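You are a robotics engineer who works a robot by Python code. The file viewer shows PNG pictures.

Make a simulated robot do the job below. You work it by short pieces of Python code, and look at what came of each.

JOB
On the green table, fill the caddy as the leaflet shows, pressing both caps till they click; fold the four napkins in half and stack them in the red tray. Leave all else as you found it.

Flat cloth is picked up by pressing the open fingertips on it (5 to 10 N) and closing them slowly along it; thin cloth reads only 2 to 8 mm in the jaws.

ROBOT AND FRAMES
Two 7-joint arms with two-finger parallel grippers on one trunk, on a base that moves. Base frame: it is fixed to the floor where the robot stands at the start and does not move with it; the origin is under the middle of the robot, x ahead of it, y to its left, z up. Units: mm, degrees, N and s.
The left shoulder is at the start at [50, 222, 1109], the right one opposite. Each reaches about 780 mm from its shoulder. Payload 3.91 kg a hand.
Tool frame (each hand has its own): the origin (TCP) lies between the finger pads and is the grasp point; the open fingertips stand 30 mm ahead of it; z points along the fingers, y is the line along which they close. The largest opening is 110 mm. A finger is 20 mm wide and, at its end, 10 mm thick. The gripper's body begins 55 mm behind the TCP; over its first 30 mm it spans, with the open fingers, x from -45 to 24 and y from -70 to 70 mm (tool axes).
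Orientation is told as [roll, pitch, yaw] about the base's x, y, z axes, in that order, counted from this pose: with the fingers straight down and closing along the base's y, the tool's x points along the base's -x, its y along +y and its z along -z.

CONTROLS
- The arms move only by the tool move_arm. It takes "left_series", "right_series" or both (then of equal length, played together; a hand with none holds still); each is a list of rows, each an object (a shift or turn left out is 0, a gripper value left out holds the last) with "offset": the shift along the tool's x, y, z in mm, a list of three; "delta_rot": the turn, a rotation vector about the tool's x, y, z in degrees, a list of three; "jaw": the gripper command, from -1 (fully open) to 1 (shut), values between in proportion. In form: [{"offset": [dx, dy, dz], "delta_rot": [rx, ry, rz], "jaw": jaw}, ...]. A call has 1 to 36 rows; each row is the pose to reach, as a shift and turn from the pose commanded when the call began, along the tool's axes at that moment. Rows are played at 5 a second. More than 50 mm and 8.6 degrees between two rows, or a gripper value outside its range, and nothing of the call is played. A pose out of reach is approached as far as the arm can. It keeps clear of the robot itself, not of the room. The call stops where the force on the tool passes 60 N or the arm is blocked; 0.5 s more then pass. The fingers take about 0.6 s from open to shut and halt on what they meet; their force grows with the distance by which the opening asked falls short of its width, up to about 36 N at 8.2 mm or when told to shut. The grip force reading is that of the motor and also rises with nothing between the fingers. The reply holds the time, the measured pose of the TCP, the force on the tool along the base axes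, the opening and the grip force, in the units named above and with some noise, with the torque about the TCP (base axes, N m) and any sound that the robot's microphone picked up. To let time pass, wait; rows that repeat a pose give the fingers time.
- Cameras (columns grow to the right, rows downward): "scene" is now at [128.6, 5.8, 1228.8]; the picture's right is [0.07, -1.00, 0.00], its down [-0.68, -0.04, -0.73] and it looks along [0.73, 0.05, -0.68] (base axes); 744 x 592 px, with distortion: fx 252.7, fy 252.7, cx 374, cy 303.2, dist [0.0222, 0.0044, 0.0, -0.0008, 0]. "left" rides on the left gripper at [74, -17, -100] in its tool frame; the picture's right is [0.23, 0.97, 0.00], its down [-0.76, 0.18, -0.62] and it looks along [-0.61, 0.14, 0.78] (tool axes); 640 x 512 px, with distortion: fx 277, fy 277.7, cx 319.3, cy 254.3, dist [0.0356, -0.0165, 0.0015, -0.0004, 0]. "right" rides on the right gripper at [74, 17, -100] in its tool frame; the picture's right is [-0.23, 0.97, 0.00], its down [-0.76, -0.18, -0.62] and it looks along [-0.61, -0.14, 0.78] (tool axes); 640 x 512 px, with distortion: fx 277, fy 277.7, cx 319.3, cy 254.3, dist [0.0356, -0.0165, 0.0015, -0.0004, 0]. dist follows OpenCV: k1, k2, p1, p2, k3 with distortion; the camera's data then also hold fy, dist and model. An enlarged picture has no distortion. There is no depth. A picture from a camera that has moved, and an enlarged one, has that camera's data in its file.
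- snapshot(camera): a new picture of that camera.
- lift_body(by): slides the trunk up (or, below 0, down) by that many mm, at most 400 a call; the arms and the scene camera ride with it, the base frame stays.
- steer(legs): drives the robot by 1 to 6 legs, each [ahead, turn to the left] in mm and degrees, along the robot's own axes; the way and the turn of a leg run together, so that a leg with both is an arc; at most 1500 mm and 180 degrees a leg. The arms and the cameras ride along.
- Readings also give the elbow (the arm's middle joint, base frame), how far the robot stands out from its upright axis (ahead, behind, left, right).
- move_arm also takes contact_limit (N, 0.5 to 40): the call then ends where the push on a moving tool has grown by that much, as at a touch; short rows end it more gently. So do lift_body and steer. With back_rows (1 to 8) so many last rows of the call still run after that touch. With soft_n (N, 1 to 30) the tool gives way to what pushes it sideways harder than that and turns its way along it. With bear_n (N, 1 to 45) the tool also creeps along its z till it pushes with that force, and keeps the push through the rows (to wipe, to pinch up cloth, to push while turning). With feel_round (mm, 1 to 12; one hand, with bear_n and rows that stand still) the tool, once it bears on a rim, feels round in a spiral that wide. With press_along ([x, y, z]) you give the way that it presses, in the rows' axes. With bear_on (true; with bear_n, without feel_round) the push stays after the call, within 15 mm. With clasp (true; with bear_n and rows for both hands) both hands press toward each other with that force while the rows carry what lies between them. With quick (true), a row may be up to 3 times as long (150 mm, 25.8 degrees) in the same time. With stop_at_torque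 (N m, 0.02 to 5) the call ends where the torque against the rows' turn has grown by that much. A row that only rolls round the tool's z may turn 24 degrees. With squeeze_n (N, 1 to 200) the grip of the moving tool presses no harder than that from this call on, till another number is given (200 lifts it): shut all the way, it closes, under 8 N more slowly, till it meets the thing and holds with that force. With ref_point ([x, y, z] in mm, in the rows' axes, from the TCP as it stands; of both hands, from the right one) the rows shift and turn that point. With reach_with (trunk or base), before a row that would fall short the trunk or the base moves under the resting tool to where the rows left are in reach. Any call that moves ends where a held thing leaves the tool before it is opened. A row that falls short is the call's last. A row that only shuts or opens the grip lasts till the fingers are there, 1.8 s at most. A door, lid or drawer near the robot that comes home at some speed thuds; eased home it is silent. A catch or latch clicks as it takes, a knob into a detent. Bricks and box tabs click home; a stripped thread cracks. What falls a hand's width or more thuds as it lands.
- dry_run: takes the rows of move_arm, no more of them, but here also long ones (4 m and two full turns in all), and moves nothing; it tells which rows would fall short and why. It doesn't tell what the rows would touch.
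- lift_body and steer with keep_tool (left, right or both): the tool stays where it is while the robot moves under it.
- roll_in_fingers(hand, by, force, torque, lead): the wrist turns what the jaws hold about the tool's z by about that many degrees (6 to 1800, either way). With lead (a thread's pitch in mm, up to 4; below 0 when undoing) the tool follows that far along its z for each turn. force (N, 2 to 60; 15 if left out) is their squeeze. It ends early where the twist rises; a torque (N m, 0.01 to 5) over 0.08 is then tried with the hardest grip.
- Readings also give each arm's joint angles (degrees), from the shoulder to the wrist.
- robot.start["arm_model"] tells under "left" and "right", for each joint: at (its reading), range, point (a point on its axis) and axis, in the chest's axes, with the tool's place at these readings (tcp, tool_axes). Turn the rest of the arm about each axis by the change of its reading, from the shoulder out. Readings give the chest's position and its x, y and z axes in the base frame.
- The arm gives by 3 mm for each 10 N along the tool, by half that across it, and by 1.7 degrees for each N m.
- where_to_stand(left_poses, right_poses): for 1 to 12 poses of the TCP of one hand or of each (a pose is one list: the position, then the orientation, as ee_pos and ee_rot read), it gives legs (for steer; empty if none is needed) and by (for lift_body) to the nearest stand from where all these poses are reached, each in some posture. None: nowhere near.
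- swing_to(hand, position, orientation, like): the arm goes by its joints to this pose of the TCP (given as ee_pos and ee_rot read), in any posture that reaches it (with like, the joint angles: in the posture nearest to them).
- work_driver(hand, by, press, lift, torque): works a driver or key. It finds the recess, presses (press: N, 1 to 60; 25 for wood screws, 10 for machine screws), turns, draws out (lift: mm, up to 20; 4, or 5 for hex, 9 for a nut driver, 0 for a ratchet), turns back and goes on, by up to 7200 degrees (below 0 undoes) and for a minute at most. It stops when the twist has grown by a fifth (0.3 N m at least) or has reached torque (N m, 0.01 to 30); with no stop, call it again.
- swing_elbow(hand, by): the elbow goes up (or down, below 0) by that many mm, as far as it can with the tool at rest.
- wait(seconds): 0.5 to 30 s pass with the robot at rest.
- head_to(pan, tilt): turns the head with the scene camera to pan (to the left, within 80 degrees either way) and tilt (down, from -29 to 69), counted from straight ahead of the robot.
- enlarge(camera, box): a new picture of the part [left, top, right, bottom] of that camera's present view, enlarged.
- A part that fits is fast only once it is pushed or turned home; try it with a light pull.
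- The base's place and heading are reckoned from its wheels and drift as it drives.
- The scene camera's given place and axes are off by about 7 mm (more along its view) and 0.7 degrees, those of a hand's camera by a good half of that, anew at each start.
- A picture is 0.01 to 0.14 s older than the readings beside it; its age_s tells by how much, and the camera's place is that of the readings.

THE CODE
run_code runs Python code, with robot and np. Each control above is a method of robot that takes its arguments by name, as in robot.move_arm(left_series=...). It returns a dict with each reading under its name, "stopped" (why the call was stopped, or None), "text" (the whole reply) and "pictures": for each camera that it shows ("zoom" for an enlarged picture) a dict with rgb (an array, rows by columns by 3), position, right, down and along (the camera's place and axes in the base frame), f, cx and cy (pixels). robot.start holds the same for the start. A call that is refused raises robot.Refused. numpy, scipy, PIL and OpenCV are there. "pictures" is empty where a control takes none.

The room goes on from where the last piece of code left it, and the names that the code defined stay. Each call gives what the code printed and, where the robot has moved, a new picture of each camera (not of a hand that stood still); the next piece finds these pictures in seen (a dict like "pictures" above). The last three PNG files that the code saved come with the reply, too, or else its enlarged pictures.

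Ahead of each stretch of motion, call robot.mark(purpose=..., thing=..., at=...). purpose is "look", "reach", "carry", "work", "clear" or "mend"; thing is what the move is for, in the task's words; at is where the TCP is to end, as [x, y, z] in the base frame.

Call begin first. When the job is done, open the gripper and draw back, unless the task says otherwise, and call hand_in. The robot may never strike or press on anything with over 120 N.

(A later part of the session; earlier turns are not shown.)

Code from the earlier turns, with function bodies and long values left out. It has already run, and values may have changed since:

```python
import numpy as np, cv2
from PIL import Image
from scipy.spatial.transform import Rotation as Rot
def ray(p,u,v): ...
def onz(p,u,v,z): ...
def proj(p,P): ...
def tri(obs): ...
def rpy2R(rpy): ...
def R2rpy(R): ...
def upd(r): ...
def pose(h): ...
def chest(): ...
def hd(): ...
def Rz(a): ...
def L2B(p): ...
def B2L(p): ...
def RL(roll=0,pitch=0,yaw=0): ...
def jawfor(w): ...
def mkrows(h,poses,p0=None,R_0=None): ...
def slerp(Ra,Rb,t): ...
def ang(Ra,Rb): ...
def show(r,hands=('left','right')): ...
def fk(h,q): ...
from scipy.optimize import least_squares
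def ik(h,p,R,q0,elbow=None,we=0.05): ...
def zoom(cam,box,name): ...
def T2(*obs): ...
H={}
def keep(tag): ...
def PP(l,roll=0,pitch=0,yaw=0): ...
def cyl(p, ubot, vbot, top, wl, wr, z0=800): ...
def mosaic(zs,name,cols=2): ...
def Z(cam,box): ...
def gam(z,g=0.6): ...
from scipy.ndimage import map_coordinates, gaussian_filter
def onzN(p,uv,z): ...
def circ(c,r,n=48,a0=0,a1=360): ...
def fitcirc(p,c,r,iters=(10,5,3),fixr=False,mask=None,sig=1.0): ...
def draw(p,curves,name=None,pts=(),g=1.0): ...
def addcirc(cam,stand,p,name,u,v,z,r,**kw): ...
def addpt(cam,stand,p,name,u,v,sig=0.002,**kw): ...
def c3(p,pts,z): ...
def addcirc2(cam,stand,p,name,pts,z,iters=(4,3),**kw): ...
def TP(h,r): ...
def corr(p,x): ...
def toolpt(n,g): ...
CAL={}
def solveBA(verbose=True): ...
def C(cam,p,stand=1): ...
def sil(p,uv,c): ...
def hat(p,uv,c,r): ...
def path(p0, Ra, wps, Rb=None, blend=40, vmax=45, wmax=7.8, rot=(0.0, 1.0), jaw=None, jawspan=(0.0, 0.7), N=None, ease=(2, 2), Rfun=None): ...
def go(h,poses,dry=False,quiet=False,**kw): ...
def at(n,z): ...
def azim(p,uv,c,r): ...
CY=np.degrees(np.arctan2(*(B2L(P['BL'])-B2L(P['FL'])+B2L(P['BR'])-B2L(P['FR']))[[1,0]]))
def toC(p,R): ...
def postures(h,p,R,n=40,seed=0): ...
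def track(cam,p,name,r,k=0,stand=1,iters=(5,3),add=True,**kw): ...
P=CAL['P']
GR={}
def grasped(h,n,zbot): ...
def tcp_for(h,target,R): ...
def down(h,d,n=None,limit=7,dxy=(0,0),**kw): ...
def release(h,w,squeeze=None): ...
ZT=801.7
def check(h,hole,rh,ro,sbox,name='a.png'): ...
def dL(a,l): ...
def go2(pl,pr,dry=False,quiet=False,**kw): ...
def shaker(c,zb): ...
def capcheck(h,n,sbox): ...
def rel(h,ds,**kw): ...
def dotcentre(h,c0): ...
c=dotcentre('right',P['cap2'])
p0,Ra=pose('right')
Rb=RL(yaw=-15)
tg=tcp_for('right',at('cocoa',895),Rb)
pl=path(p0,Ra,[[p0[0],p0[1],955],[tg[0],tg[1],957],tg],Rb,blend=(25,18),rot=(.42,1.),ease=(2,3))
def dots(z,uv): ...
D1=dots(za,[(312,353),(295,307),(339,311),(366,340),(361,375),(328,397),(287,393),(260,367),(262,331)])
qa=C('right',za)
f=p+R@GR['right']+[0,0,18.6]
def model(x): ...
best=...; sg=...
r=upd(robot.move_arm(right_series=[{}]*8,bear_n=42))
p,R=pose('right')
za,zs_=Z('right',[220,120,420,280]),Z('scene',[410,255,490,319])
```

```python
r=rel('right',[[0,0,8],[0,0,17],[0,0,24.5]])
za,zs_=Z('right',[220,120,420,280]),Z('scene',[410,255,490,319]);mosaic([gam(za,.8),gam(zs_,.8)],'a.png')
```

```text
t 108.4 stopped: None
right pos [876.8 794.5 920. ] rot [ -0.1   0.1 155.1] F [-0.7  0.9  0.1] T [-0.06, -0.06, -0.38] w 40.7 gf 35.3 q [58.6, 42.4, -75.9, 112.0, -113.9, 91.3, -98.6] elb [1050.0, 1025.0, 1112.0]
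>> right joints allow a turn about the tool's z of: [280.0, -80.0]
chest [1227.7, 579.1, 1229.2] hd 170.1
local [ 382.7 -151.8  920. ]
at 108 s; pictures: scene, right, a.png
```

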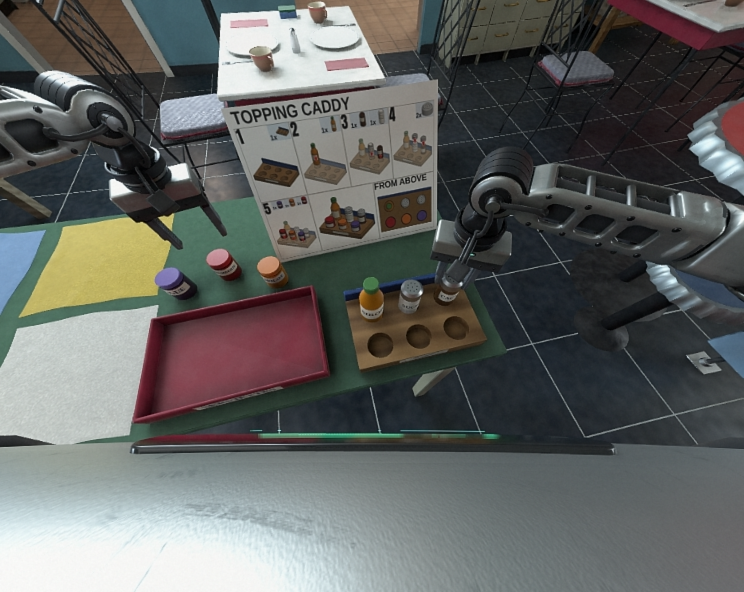

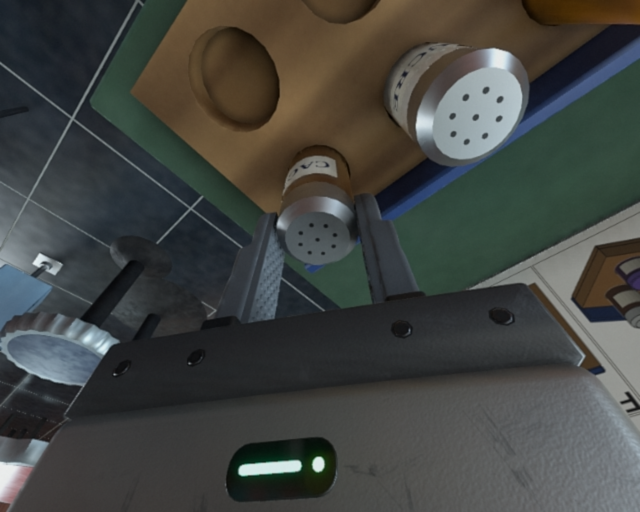

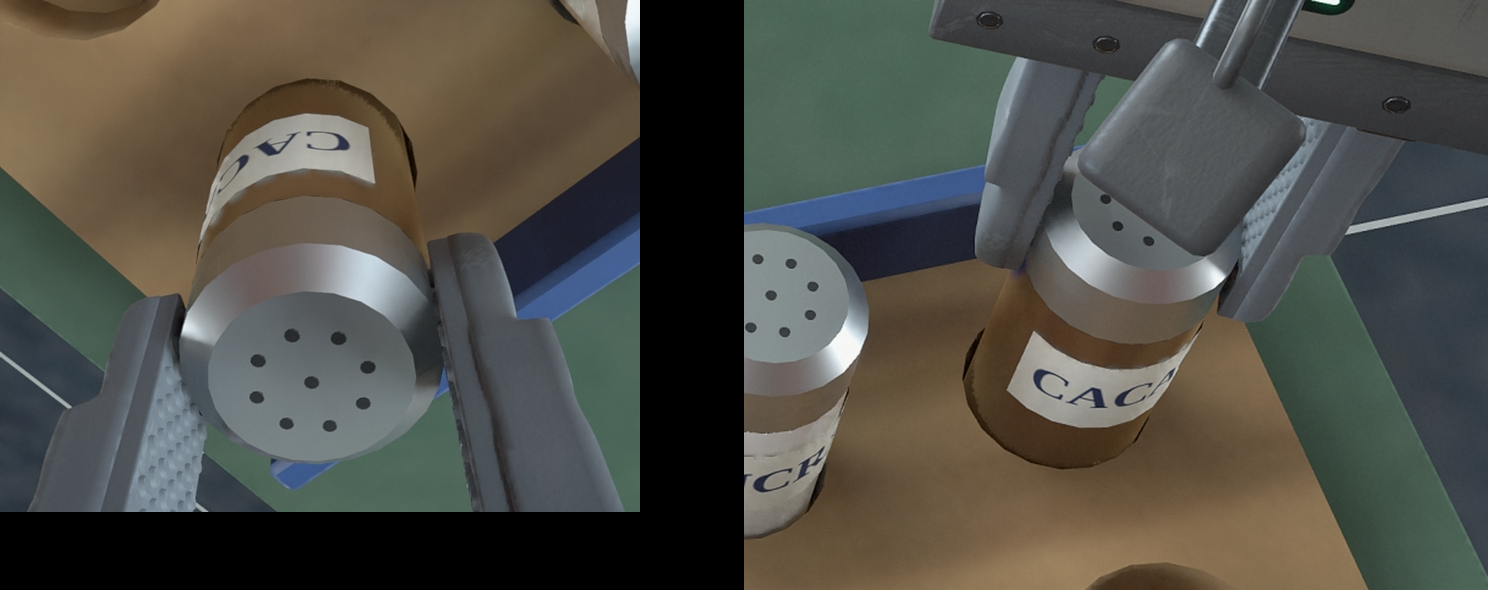

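```python
r=rel('right',[[0,-0.3,-4.3]],quiet=True)
robot.mark(purpose='clear',thing='second cap',at=L2B([380,-370,990]).tolist())
r=release('right',58)
p0,Ra=pose('left'); p1,Rr=pose('right')
pl=path(p0,Ra,[at('red',871)+[*dL(-.4,0),0]],RL(yaw=25.5),N=9,ease=(3,4))
pr=path(p1,Rr,[[p1[0],p1[1],975],L2B([380,-370,990])],RL(yaw=0),blend=30,rot=(.3,1.),N=9)
robot.mark(purpose='reach',thing='red jar',at=at('red',871).tolist())
if 'every' in go2(pl,pr,dry=True): r=go2(pl,pr)
r=upd(robot.move_arm(left_series=[{'jaw':1}],squeeze_n=22));show(r,('left',))
assert 46<r['left_grip_width']<53
def jargrasp(h,n):
    z=Z(h,[230,150,410,294]); c,rr,E=fitcirc(C(h,z),P[n],23.2,iters=(6,3)); print(n,B2L(c),round(rr,1))
    p,R=pose(h); GR[h]=R.T@(np.array([c[0],c[1],ZT])-p); print('bottom in tool',GR[h]); draw(C(h,z),[circ(c,rr)],'b.png')
    assert np.abs(GR[h][:2]).max()<2.5
jargrasp('left','red')
p0,Ra=pose('left'); Rb=RL(yaw=CY)
tg=tcp_for('left',at('FL',840),Rb)
robot.mark(purpose='carry',thing='red jar',at=tcp_for('left',at('FL',813),Rb).tolist())
pl=path(p0,Ra,[[p0[0],p0[1],950],L2B([275,130,950]),[tg[0],tg[1],940],tg],Rb,blend=(30,70,20),ease=(2,3))
if 'every' in go('left',pl,dry=True): r=go('left',pl)
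e=check('left','FL',26,24.8,[335,300,425,372])
```

```text
9 rows: every row is in reach
t 111.8 stopped: None
left pos [710.4 318.3 870.4] rot [   0.2    0.1 -164.1] F [-0.6 -1.8 -0.6] T [0.24, 0.0, 0.12] w 72.9 gf 0.1 q [65.7, 56.1, -86.9, 83.1, -101.8, 71.7, -125.7] elb [935.0, 165.0, 1155.0]
right pos [ 918.4 1008.9  990.8] rot [  0.1  -0.2 170. ] F [-0.3 -0.1  1.2] T [-0.15, -0.15, -0.06] w 57.8 gf 0.0 q [60.4, 77.6, -66.1, 111.4, -97.6, 87.3, -147.3] elb [1192.0, 1102.0, 1196.0]
>> left joints allow a turn about the tool's z of: [40.0, -300.0]
>> right joints allow a turn about the tool's z of: [320.0, -20.0]
chest [1227.8, 579.2, 1229.4] hd 170.1
local [464.8 346.1 870.4] [ 378.7 -370.   990.8]
t 113.3 stopped: None
left pos [710.4 318.1 870.2] rot [   0.2    0.  -164.1] F [-0.7 -1.8 -0.8] T [0.2, 0.01, 0.1] w 49.1 gf 21.3 q [65.7, 56.1, -86.8, 83.1, -101.8, 71.7, -125.7] elb [935.0, 165.0, 1155.0]
>> left joints allow a turn about the tool's z of: [40.0, -300.0]
chest [1227.7, 579.1, 1229.4] hd 170.1
red [464.8 345.7 860.7] 22.9
bottom in tool [ 0.1 -0.6 68.5]
14 rows: every row is in reach
t 116.6 stopped: None
left pos [962.  636.7 910. ] rot [  -0.3   -0.1 -176.5] F [-0.8 -0.6 -1.7] T [0.19, -0.24, -0.03] w 49.1 gf 20.9 q [65.2, 14.0, -94.8, 115.6, -116.6, 90.8, -64.1] elb [869.0, 363.0, 1104.0]
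>> left joints allow a turn about the tool's z of: [110.0, -250.0]
chest [1227.6, 579.1, 1229.1] hd 170.1
local [271.6 -11.  910. ]
foot pred [271.8 -12.  841.5]
hole [272.1 -13.2 832.9] foot [271.4 -11.6 841.5] need [ 0.6 -1.6]
hole [272.5 -12.8 832.9] foot [272.  -11.  841.5] need [ 0.5 -1.8]
at 117 s; pictures: scene, right, left, b.png, a.png
```

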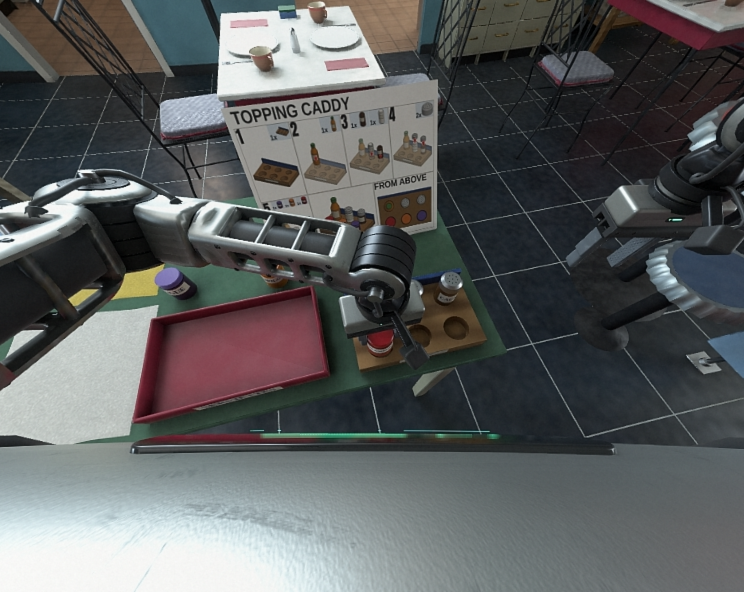

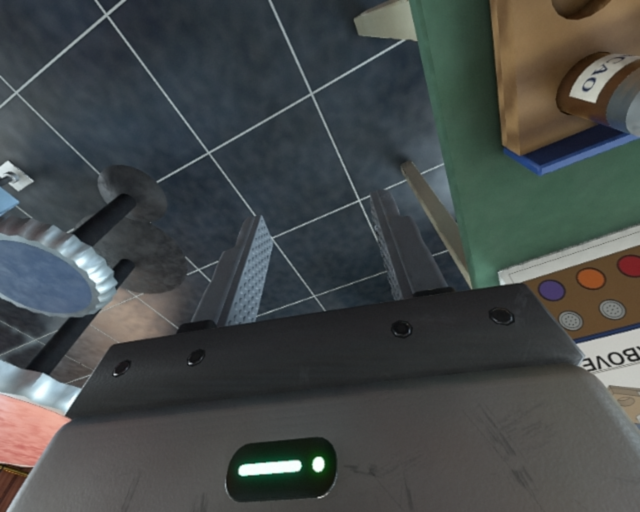

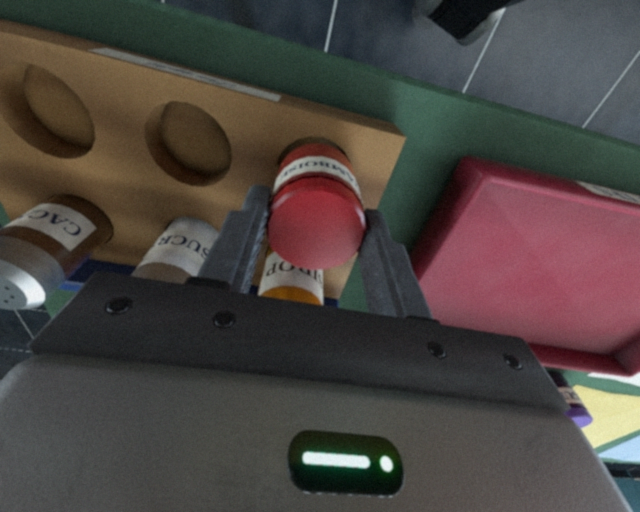

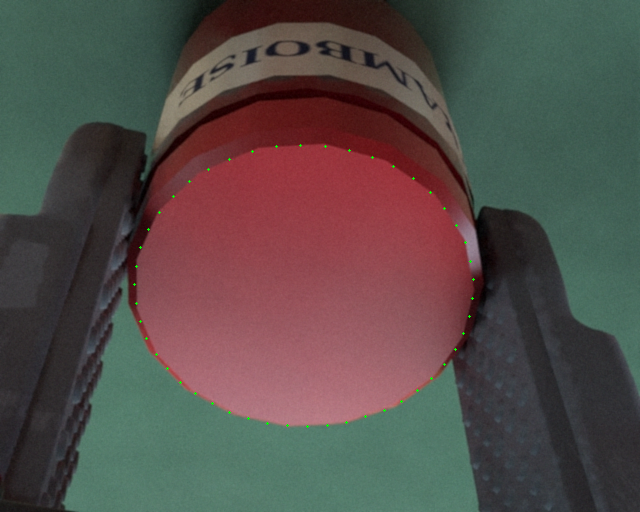

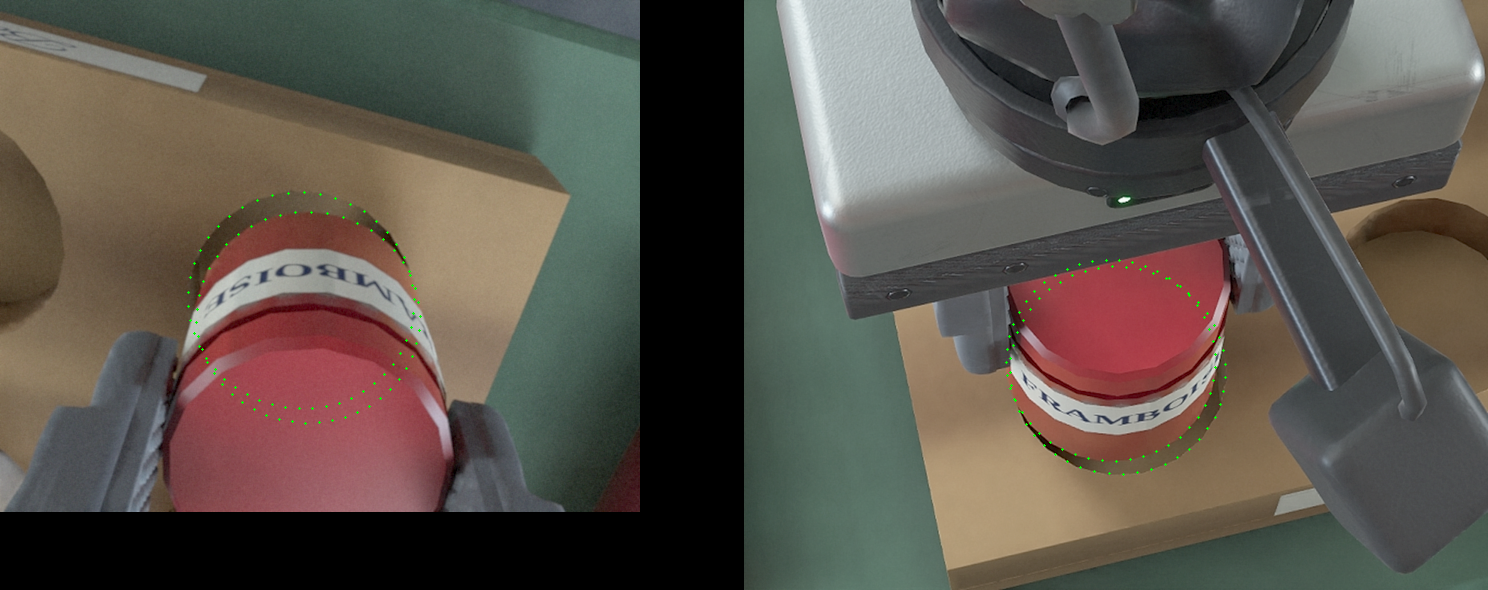

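```python
r=down('left',32,dxy=dL(0.3,-1.4))
p,R=pose('left');print('foot z',(p+R@GR['left'])[2])
```

```text
t 118.7 stopped: stopped in row 7 (left hand): the force on the tool changed by as much as was asked; the commanded pose now lies on the row's line, as far along as the tool got
left pos [962.3 638.3 882.3] rot [  -0.2   -0.1 -176.5] F [-0.6 -1.8 -0.3] T [0.3, -0.1, 0.18] w 49.1 gf 21.3 q [62.9, 13.7, -97.6, 112.6, -119.9, 87.7, -65.3] elb [875.0, 363.0, 1093.0]
>> left joints allow a turn about the tool's z of: [120.0, -260.0]
>> stopped in row 7 (left hand): the force on the tool changed by as much as was asked; the commanded pose now lies on the row's line, as far along as the tool got
chest [1227.8, 579.1, 1229.0] hd 170.1
local [271.7 -12.6 882.3]
foot z 813.8044746125411
at 119 s; pictures: scene, left
```

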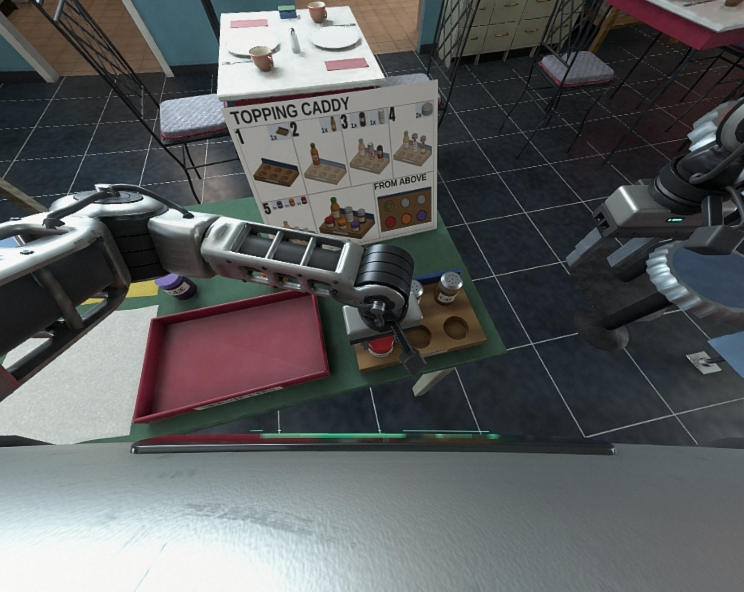

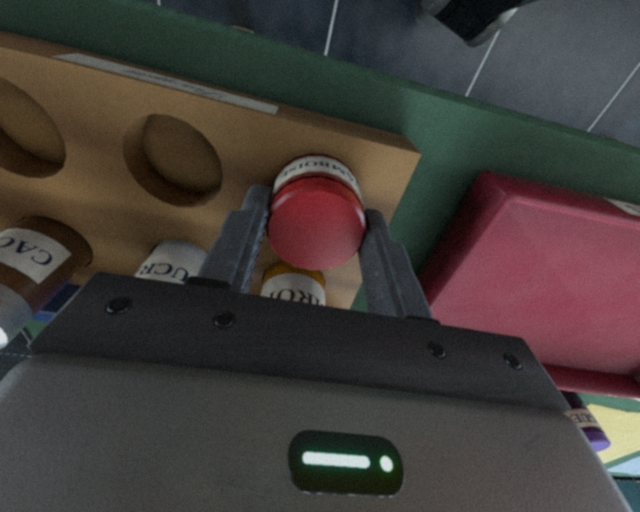

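```python
def fetch(n,hole,yaw,via_out,via_in,sbox,zup=950):
    p0,Ra=pose('left')
    robot.mark(purpose='clear',thing='jar just set in',at=[p0[0],p0[1],940])
    r=release('left',63)
    p0,Ra=pose('left')
    robot.mark(purpose='reach',thing=n+' jar',at=at(n,871).tolist())
    pl=path(p0,Ra,[[p0[0],p0[1],940],via_out,at(n,935),at(n,871)],RL(yaw=yaw),blend=(25,70,35),jaw=(jawfor(63),jawfor(72)),jawspan=(.25,.6),ease=(2,3))
    assert 'every' in go('left',pl,dry=True); r=go('left',pl)
    r=upd(robot.move_arm(left_series=[{'jaw':1}],squeeze_n=22));show(r,('left',))
    assert 46<r['left_grip_width']<53
    jargrasp('left',n); GR['left'][1]*=0.3
    p0,Ra=pose('left'); Rb=RL(yaw=CY)
    tg=tcp_for('left',at(hole,840),Rb)
    robot.mark(purpose='carry',thing=n+' jar',at=tcp_for('left',at(hole,813),Rb).tolist())
    pl=path(p0,Ra,[[p0[0],p0[1],zup],via_in,[tg[0],tg[1],zup],tg],Rb,blend=(35,70,18),ease=(2,4))
    assert 'every' in go('left',pl,dry=True); r=go('left',pl)
    return check('left',hole,26,24.8,sbox)
e=fetch('orange','FM',12.5,L2B([275,110,940]),L2B([250,80,962]),[375,295,465,367],zup=962)
```

```text
12 rows: every row is in reach
t 122.2 stopped: None
left pos [748.6 428.8 870. ] rot [   0.     0.  -177.5] F [-0.8 -0.5 -0.1] T [0.14, -0.08, 0.12] w 72.2 gf 0.1 q [67.3, 46.8, -90.5, 93.4, -107.0, 74.1, -118.6] elb [907.0, 203.0, 1145.0]
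>> left joints allow a turn about the tool's z of: [50.0, -300.0]
chest [1227.7, 579.2, 1229.1] hd 170.1
local [446.1 230.6 870. ]
t 123.3 stopped: None
left pos [748.6 428.3 870.9] rot [   0.1    0.  -177.5] F [-0.2 -0.6  0. ] T [0.16, 0.04, 0.05] w 49.1 gf 20.5 q [67.3, 47.0, -90.5, 93.5, -106.9, 74.3, -118.6] elb [907.0, 203.0, 1145.0]
>> left joints allow a turn about the tool's z of: [50.0, -300.0]
chest [1227.7, 579.1, 1229.1] hd 170.1
orange [444.7 230.5 860.7] 22.9
bottom in tool [ 1.4 -0.3 69.2]
15 rows: every row is in reach
t 126.8 stopped: None
left pos [955.5 718.  909.2] rot [   0.     0.  -176.9] F [ 0.1 -0.9 -2.9] T [0.1, 0.0, 0.11] w 48.9 gf 21.2 q [67.7, -1.1, -95.5, 97.6, -112.8, 88.2, -66.9] elb [875.0, 441.0, 1116.0]
>> left joints allow a turn about the tool's z of: [110.0, -260.0]
chest [1227.6, 579.2, 1230.2] hd 170.1
local [291.9 -89.9 909.2]
foot pred [290.6 -90.3 840. ]
hole [290.7 -90.9 832.9] foot [290.3 -90.6 840. ] need [ 0.4 -0.3]
hole [291.1 -90.7 832.9] foot [291.  -90.2 840. ] need [ 0.2 -0.5]
at 127 s; pictures: scene, left, b.png, a.png
```

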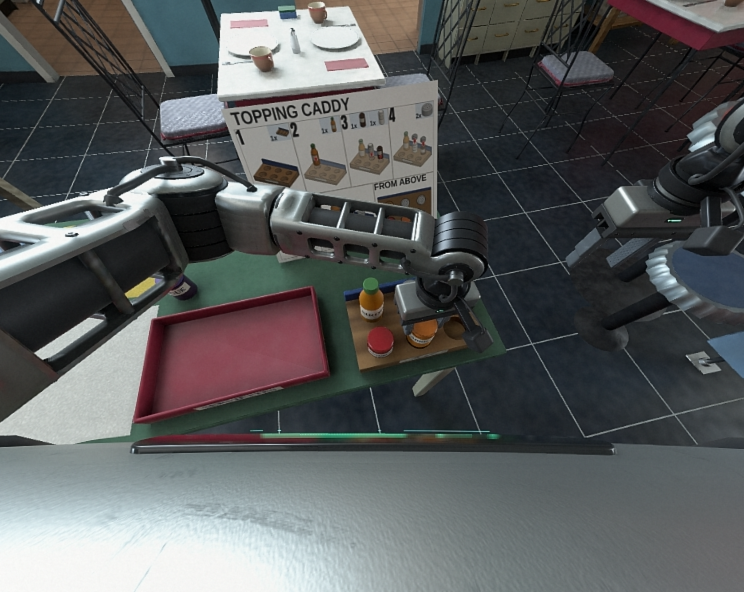

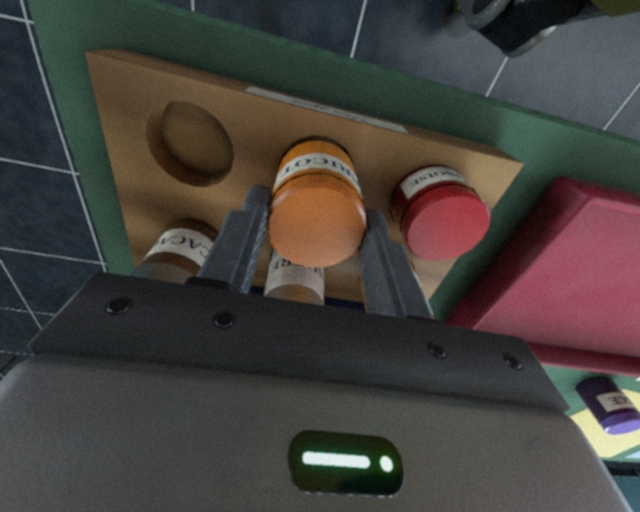

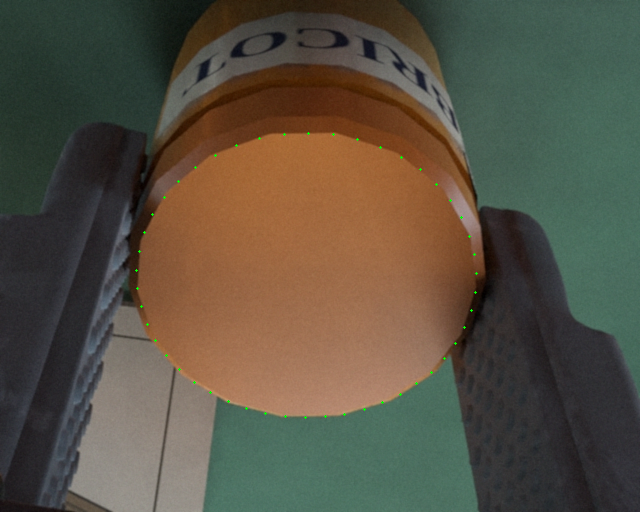

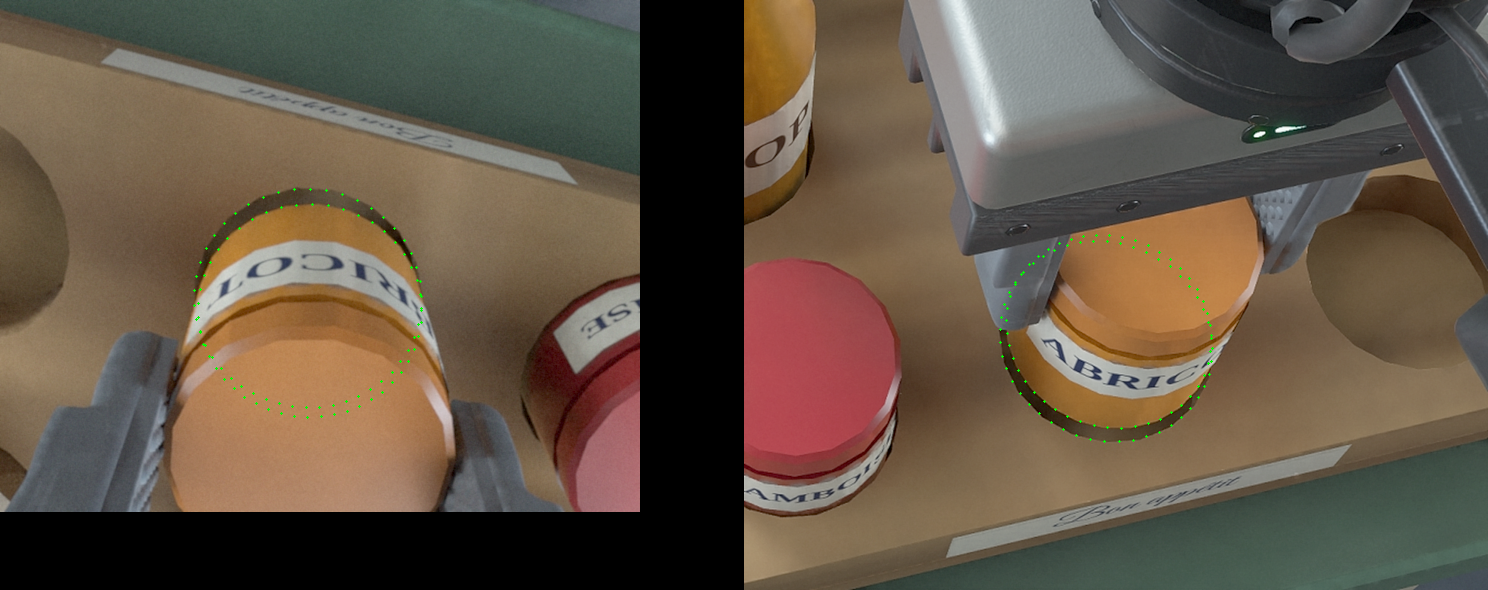

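```python
r=down('left',30.5,dxy=dL(0.2,-0.3))
p,R=pose('left');fz=(p+R@GR['left'])[2];print('foot z',fz)
assert fz<816
e=fetch('purple','FR',13,L2B([255,110,940]),L2B([245,80,965]),[410,285,500,357],zup=965)
```

```text
t 128.9 stopped: stopped in row 7 (left hand): the force on the tool changed by as much as was asked; the commanded pose now lies on the row's line, as far along as the tool got
left pos [955.  718.3 883. ] rot [   0.     0.  -176.9] F [ 0.2 -1.4  0.2] T [0.29, 0.06, 0.05] w 48.9 gf 20.6 q [65.6, -1.3, -98.0, 94.9, -115.0, 85.3, -68.0] elb [879.0, 441.0, 1105.0]
>> left joints allow a turn about the tool's z of: [110.0, -240.0]
>> stopped in row 7 (left hand): the force on the tool changed by as much as was asked; the commanded pose now lies on the row's line, as far along as the tool got
chest [1227.8, 579.1, 1230.2] hd 170.1
local [292.7 -90.2 883. ]
foot z 813.8004930550273
18 rows: every row is in reach
t 133.5 stopped: None
left pos [744.4 222.  869.4] rot [  -0.2   -0.1 -176.9] F [ 0.1 -0.3 -0.4] T [0.09, 0.02, 0.06] w 72.0 gf 0.1 q [69.8, 70.1, -96.4, 86.2, -95.5, 64.1, -149.3] elb [983.0, 119.0, 1186.0]
>> left joints allow a turn about the tool's z of: [20.0, -320.0]
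chest [1227.6, 579.0, 1229.9] hd 170.1
local [414.6 434.8 869.4]
t 134.8 stopped: None
left pos [744.8 221.9 869.3] rot [   0.    -0.1 -176.9] F [ 0.2 -1.1  0.8] T [-0.04, 0.06, 0.09] w 49.4 gf 20.8 q [69.7, 70.1, -96.3, 86.3, -95.8, 64.1, -149.0] elb [983.0, 119.0, 1186.0]
>> left joints allow a turn about the tool's z of: [20.0, -320.0]
chest [1227.7, 579.0, 1229.9] hd 170.1
purple [412.3 434.1 860.7] 23.0
bottom in tool [ 2.2 -0.3 67.6]
21 rows: every row is in reach
t 139.4 stopped: None
left pos [951.2 797.5 909.8] rot [  -0.3    0.  -176.8] F [ 0.2 -0.1 -2.3] T [0.02, 0.01, 0.05] w 49.1 gf 21.0 q [70.6, -16.3, -97.2, 76.2, -107.8, 83.9, -72.4] elb [898.0, 515.0, 1135.0]
>> left joints allow a turn about the tool's z of: [100.0, -240.0]
chest [1227.6, 579.1, 1230.2] hd 170.1
local [ 309.9 -167.6  909.8]
foot pred [ 307.8 -168.5  842.2]
hole [ 309.5 -168.7  832.9] foot [ 307.5 -168.4  842.2] need [ 2.  -0.3]
hole [ 309.7 -168.6  832.9] foot [ 308.2 -168.1  842.2] need [ 1.6 -0.5]
at 139 s; pictures: scene, left, b.png, a.png
```

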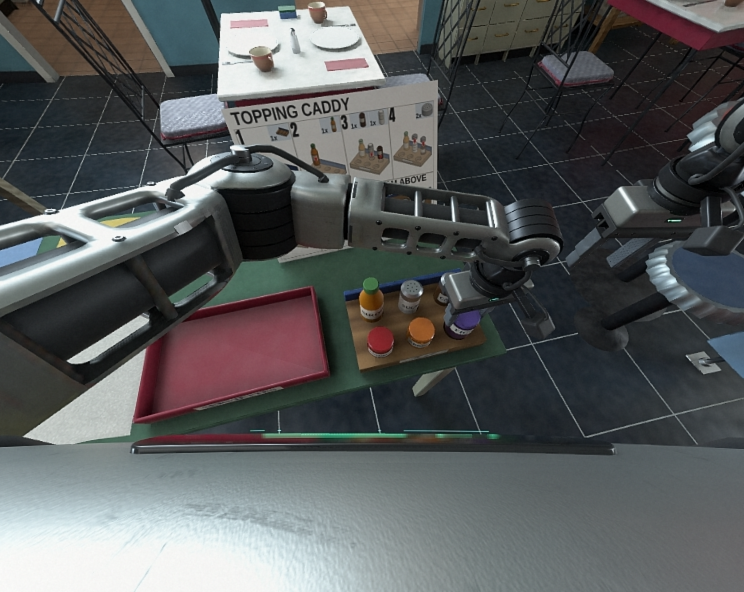

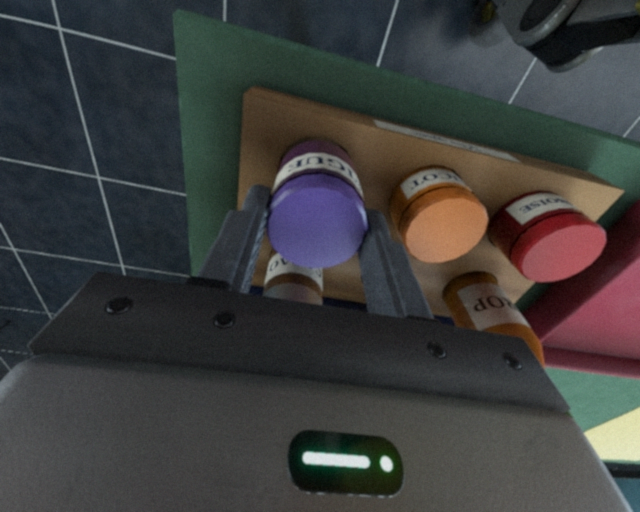

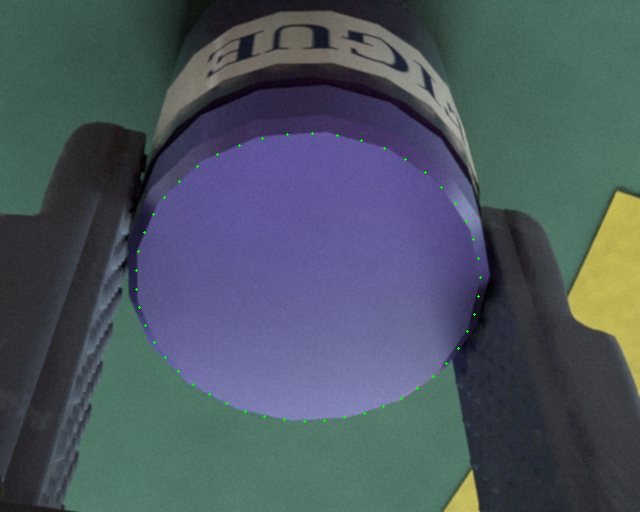

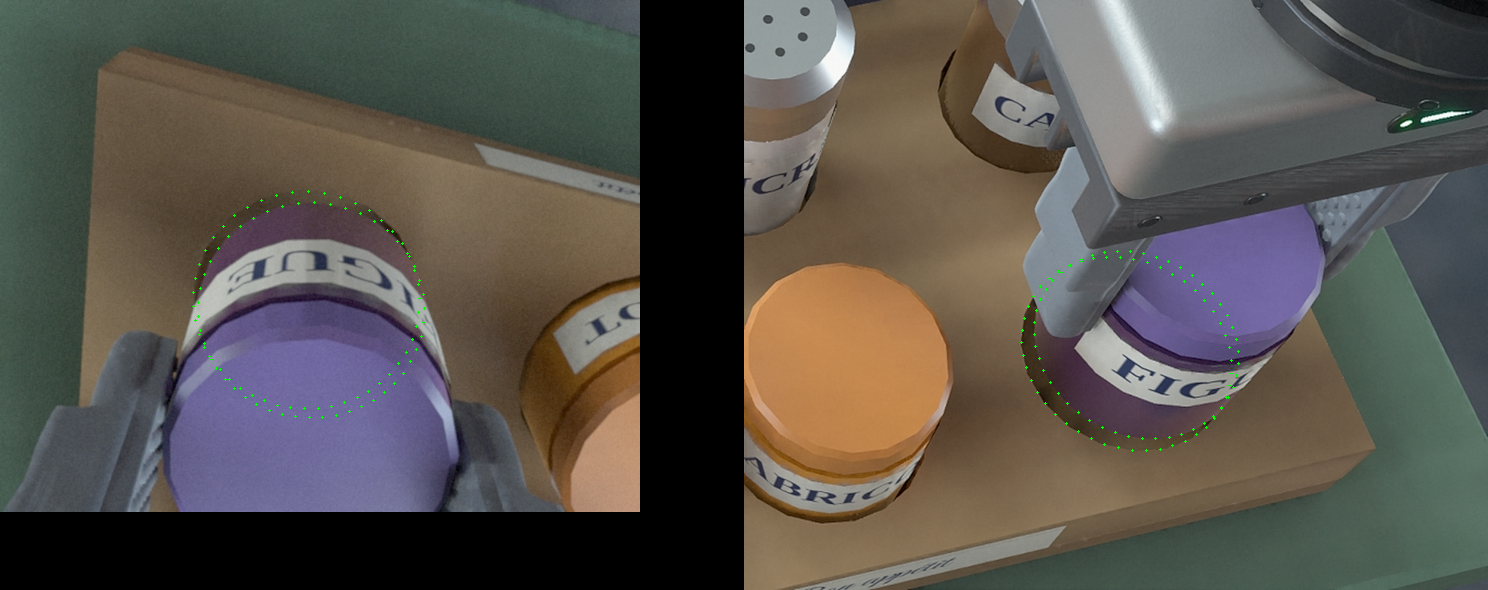

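```python
r=down('left',32.5,dxy=dL(1.5,-0.3))
p,R=pose('left');fz=(p+R@GR['left'])[2];print('foot z',fz)
qs=C('scene',seen['scene'])
def TL(p): return B2L(p)
for n,(u,v) in dict(trayFL=(135,422),trayFR=(329,376),trayBR=(315,286),trayBL=(151,320)).items(): print(n,B2L(onz(qs,u,v,832)))
```

```text
t 141.6 stopped: stopped in row 7 (left hand): the force on the tool changed by as much as was asked; the commanded pose now lies on the row's line, as far along as the tool got
left pos [949.8 798.7 881.4] rot [  -0.3    0.  -176.9] F [ 0.  -1.5  0.7] T [0.06, 0.17, -0.01] w 49.1 gf 21.0 q [68.0, -17.0, -99.8, 72.6, -109.3, 80.8, -74.0] elb [905.0, 517.0, 1123.0]
>> left joints allow a turn about the tool's z of: [100.0, -260.0]
>> stopped in row 7 (left hand): the force on the tool changed by as much as was asked; the commanded pose now lies on the row's line, as far along as the tool got
chest [1227.7, 579.0, 1230.1] hd 170.1
local [ 311.6 -168.6  881.4]
foot z 813.805118380944
trayFL [138.5 402.1 832. ]
trayFR [212.5  83.3 832. ]
trayBR [409.5 131.5 832. ]
trayBL [326.  454.3 832. ]
at 142 s; pictures: scene, left
```

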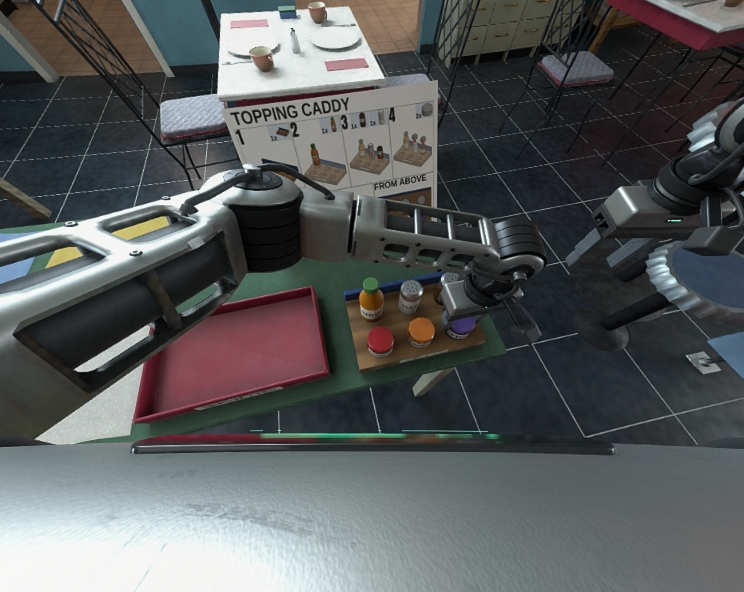

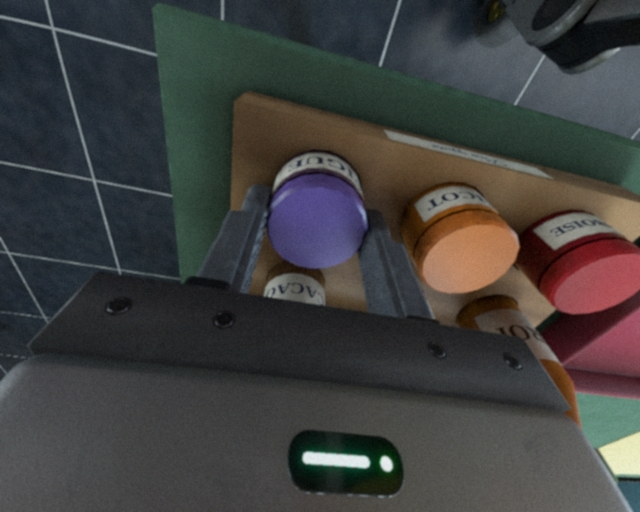

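```python
assert fz<816
tg=L2B([300,330,1010])
robot.mark(purpose='clear',thing='purple jar',at=tg.tolist())
r=release('left',63)
p0,Ra=pose('left')
pl=path(p0,Ra,[[p0[0],p0[1],965],L2B([265,30,1005]),tg],RL(yaw=75),blend=(35,80),rot=(.3,1.),jaw=(jawfor(63),jawfor(45)),jawspan=(.3,.8))
if 'every' in go('left',pl,dry=True): r=go('left',pl)
zoom('scene',[330,255,500,385],'a.png')
```

```text
16 rows: every row is in reach
t 145.5 stopped: None
left pos [ 876.2  304.1 1011.4] rot [   0.3    0.3 -114.7] F [-1.1 -0.7 -0.8] T [0.11, -0.07, -0.01] w 45.1 gf 0.1 q [73.2, 87.7, -79.5, 132.0, -94.3, 85.9, -60.4] elb [1058.0, 82.0, 1224.0]
>> left joints allow a turn about the tool's z of: [110.0, -230.0]
chest [1227.8, 579.0, 1229.8] hd 170.1
local [ 299.   331.3 1011.4]
at 146 s; pictures: scene, left, a.png
```

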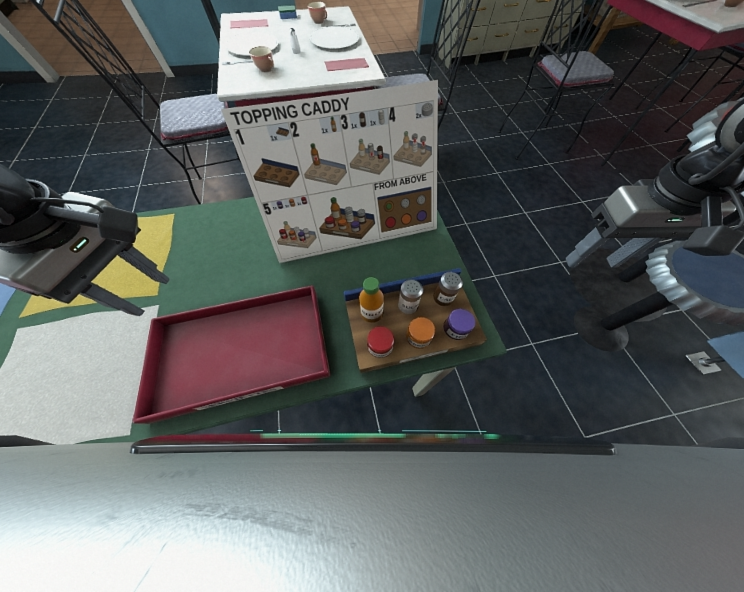

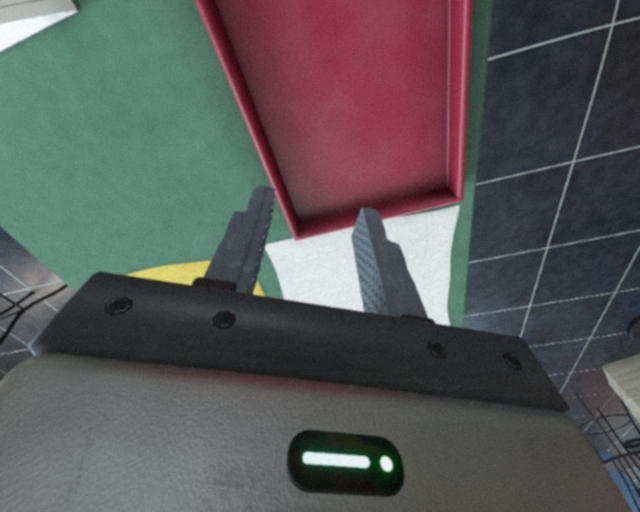

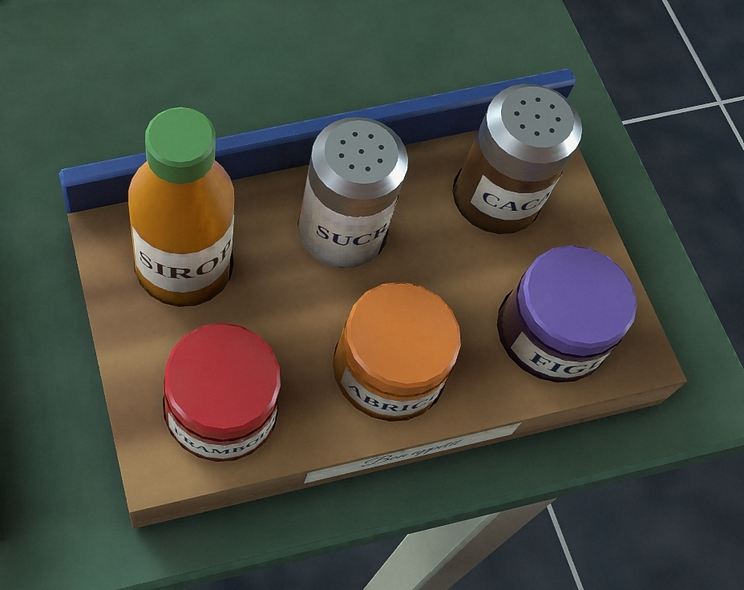

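```python
keep('t146')
zt=zoom('scene',[120,270,350,450],'a.png'); ztq=C('scene',zt)
zl=zoom('left',[240,140,500,348],'b.png'); zlq=C('left',zl)
qs=C('scene',seen['scene']); q41=C('scene',H['t41']['scene'],0)
im=cv2.resize(H['t41']['scene']['rgb'][120:330,0:330],None,fx=4,fy=4,interpolation=cv2.INTER_CUBIC); Image.fromarray(im).save('c.png')
```

```text
at 146 s; pictures: a.png, b.png, c.png
```

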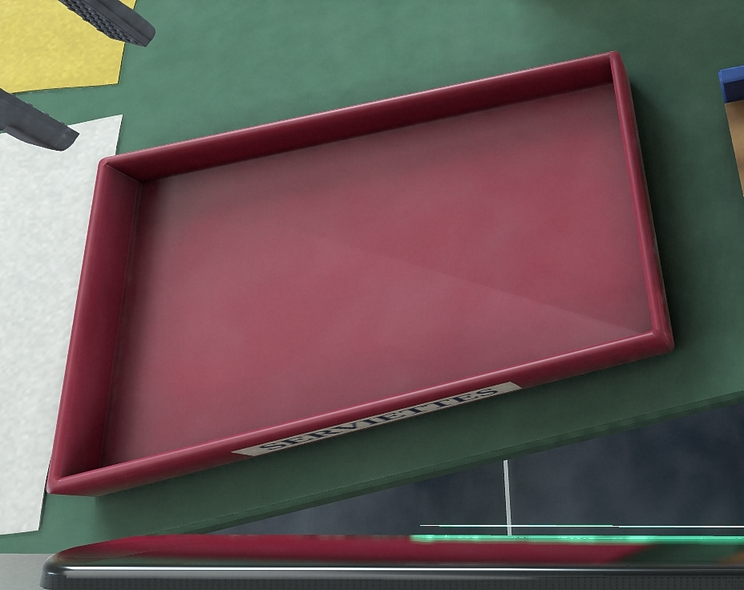

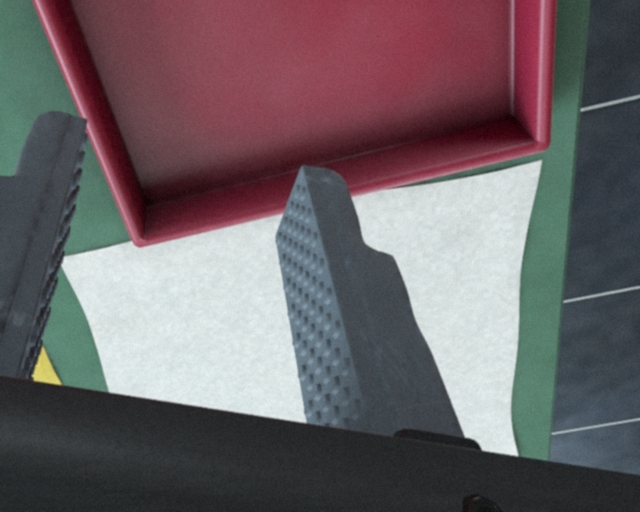

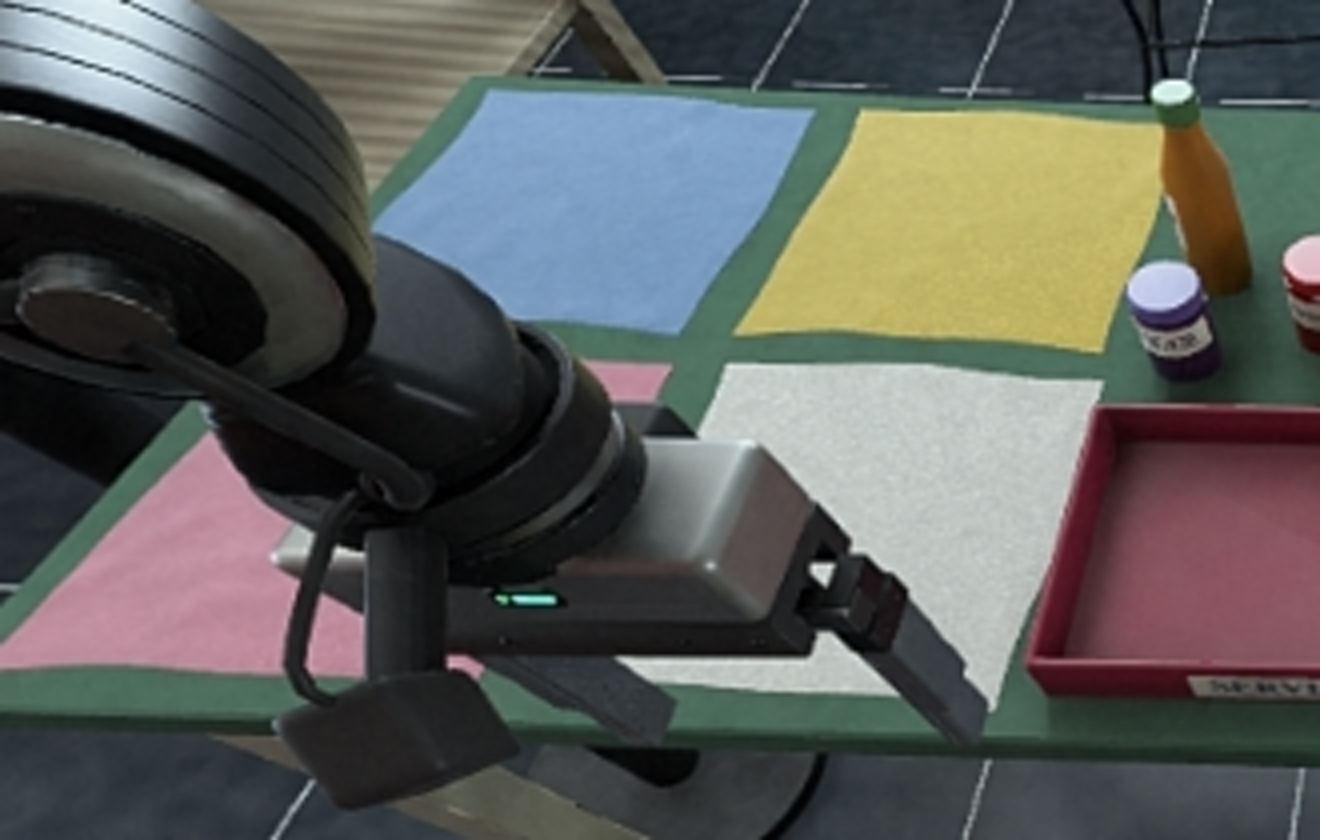

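```python
print('rim inner BL',T2((ztq,106,165),(zlq,143,236)),'FL',T2((ztq,57,481),(zlq,537,141)))
print('floor BL',T2((ztq,141,183),(zlq,147,203)))
print('white corners',T2((ztq,123,114),(zlq,62,257)),T2((ztq,39,532),(zlq,542,160)))
k41=lambda u,v:((u+.5)/4-.5,(v+.5)/4-.5+120)
E1=onz(q41,*k41(0,712),ZT);E2=onz(ztq,740,392,ZT);E3=onz(q41,568,313,ZT)
print(B2L(E1),B2L(E2),B2L(E3),B2L(onz(ztq,215,528,ZT)))
d=E1-E3; TH=np.degrees(np.arctan2(d[1],d[0]))-90; print('table heading',TH,TH-hd())
TF={'o':E3.copy(),'h':TH}; TF['o'][2]=0
def B2T(p): return Rz(-TF['h'])@(np.array(p,float)-TF['o'])
def T2B(p): return Rz(TF['h'])@np.array(p,float)+TF['o']
def RT(roll=0,pitch=0,yaw=0): return Rz(TF['h'])@rpy2R([roll,pitch,yaw])
for n,(u,v) in dict(iBL=(106,165),iBR=(611,58),iFR=(655,331),iFL=(60,477)).items(): print(n,B2T(onz(ztq,u,v,832)))
for n,(u,v) in dict(wBL=(726,364),wBR=(1103,381),wFR=(992,710),yFL=(733,334),yFR=(1103,352),yBL=(862,110),yBR=(1165,125),bFR=(681,334),bBR=(816,110),bBL=(489,91),pBR=(673,366),pFL=(0,665),pFR=(478,677),tBL=(472,76),tBR=(1300,111)).items(): print(n,B2T(onz(q41,*k41(u,v),ZT+1)))
print('robot',B2T(chest()[0]),(hd()-TH))
```

```text
rim inner BL (array([324.3, 446.3, 833.7]), [0.6, 0.6]) FL (array([143. , 401.1, 832.2]), [0.4, 0.4])
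floor BL (array([323.5, 444. , 806.3]), [0.3, 0.3])
white corners (array([372.6, 474.3, 808.9]), [0.7, 0.7]) (array([119.1, 429. , 798.3]), [0.2, 0.2])
[-21.3 931.6 801.7] [193.9  45.6 801.7] [ 273.7 -276.7  801.7] [121.4 330.3 801.7]
table heading -176.18622296076632 -346.27648526159805
iBL [221.8 692.5 832. ]
iBR [226.4 373.8 832. ]
iFR [ 38.  371.6 832. ]
iFL [ 35.5 688.9 832. ]
wBL [282.7 971.7 802.7]
wBR [278.8 713.1 802.7]
wFR [ 17.6 722.3 802.7]
yFL [311.8 977.7 802.7]
yFR [306.7 718.8 802.7]
yBL [572.  968.5 802.7]
yBR [567.  720.9 802.7]
bFR [ 309.8 1012.5  802.7]
bBR [ 569.4 1004.7  802.7]
bBL [ 572.9 1263.2  802.7]
pBR [ 278.9 1005.8  802.7]
pFL [  28.6 1262.2  802.7]
pFR [  29.8 1014.6  802.7]
tBL [ 591.2 1284.7  802.7]
tBR [591.1 612.9 802.7]
robot [-200.3  333.8 1229.8] 346.27648526159805
at 146 s; pictures: none, as the robot has not moved
```

```python
TRAY_T={'iBL':(221.8,692.5),'iBR':(226.4,373.8),'iFR':(38,371.6),'iFL':(35.5,688.9)}
robot.mark(purpose='reach',thing='white napkin',at=T2B([150,740,835]).tolist())
p0,Ra=pose('right')
pl=path(p0,Ra,[L2B([300,-320,1020])],RL(yaw=-75),jaw=(jawfor(58),jawfor(45)),wmax=8.3,ease=(1,1))
assert 'every' in go('right',pl,dry=True); r=go('right',pl)
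r=upd(robot.steer(legs=[[-140,102],[400,0],[158,-88.3]]));show(r)
print('robot',B2T(chest()[0]),(hd()-TF['h']+180)%360-180)
```

```text
11 rows: every row is in reach
t 148.1 stopped: None
right pos [ 987.7  946.1 1019.6] rot [ 0.3 -0.1 95.1] F [-0.5  0.4  0.8] T [-0.05, 0.0, -0.22] w 44.7 gf 0.1 q [58.2, 85.8, -62.0, 133.5, -94.4, 88.6, -57.9] elb [1230.0, 1104.0, 1217.0]
>> right joints allow a turn about the tool's z of: [230.0, -110.0]
chest [1227.8, 579.1, 1229.8] hd 170.1
local [ 299.7 -320.2 1019.6]
t 158.9 stopped: None
left pos [ 924.  -188.5 1010.7] rot [   0.3   -0.3 -103.3] F [-0.9 -0.2 -0.8] T [0.03, -0.12, -0.05] w 45.1 gf 0.0 q [73.0, 87.3, -79.4, 132.5, -95.0, 86.2, -59.7] elb [1145.0, -371.0, 1224.0]
right pos [ 904.4  461.  1019.7] rot [  0.1   0.  106.3] F [-1.  -0.5  0.7] T [0.07, -0.1, -0.44] w 44.7 gf 0.0 q [58.2, 85.6, -61.9, 133.3, -94.3, 88.9, -57.6] elb [1110.0, 664.0, 1216.0]
chest [1213.2, 149.6, 1229.8] hd -178.4
robot [-157.1  761.3 1229.8] -2.2092728016713465
at 159 s; pictures: scene, right, left
```

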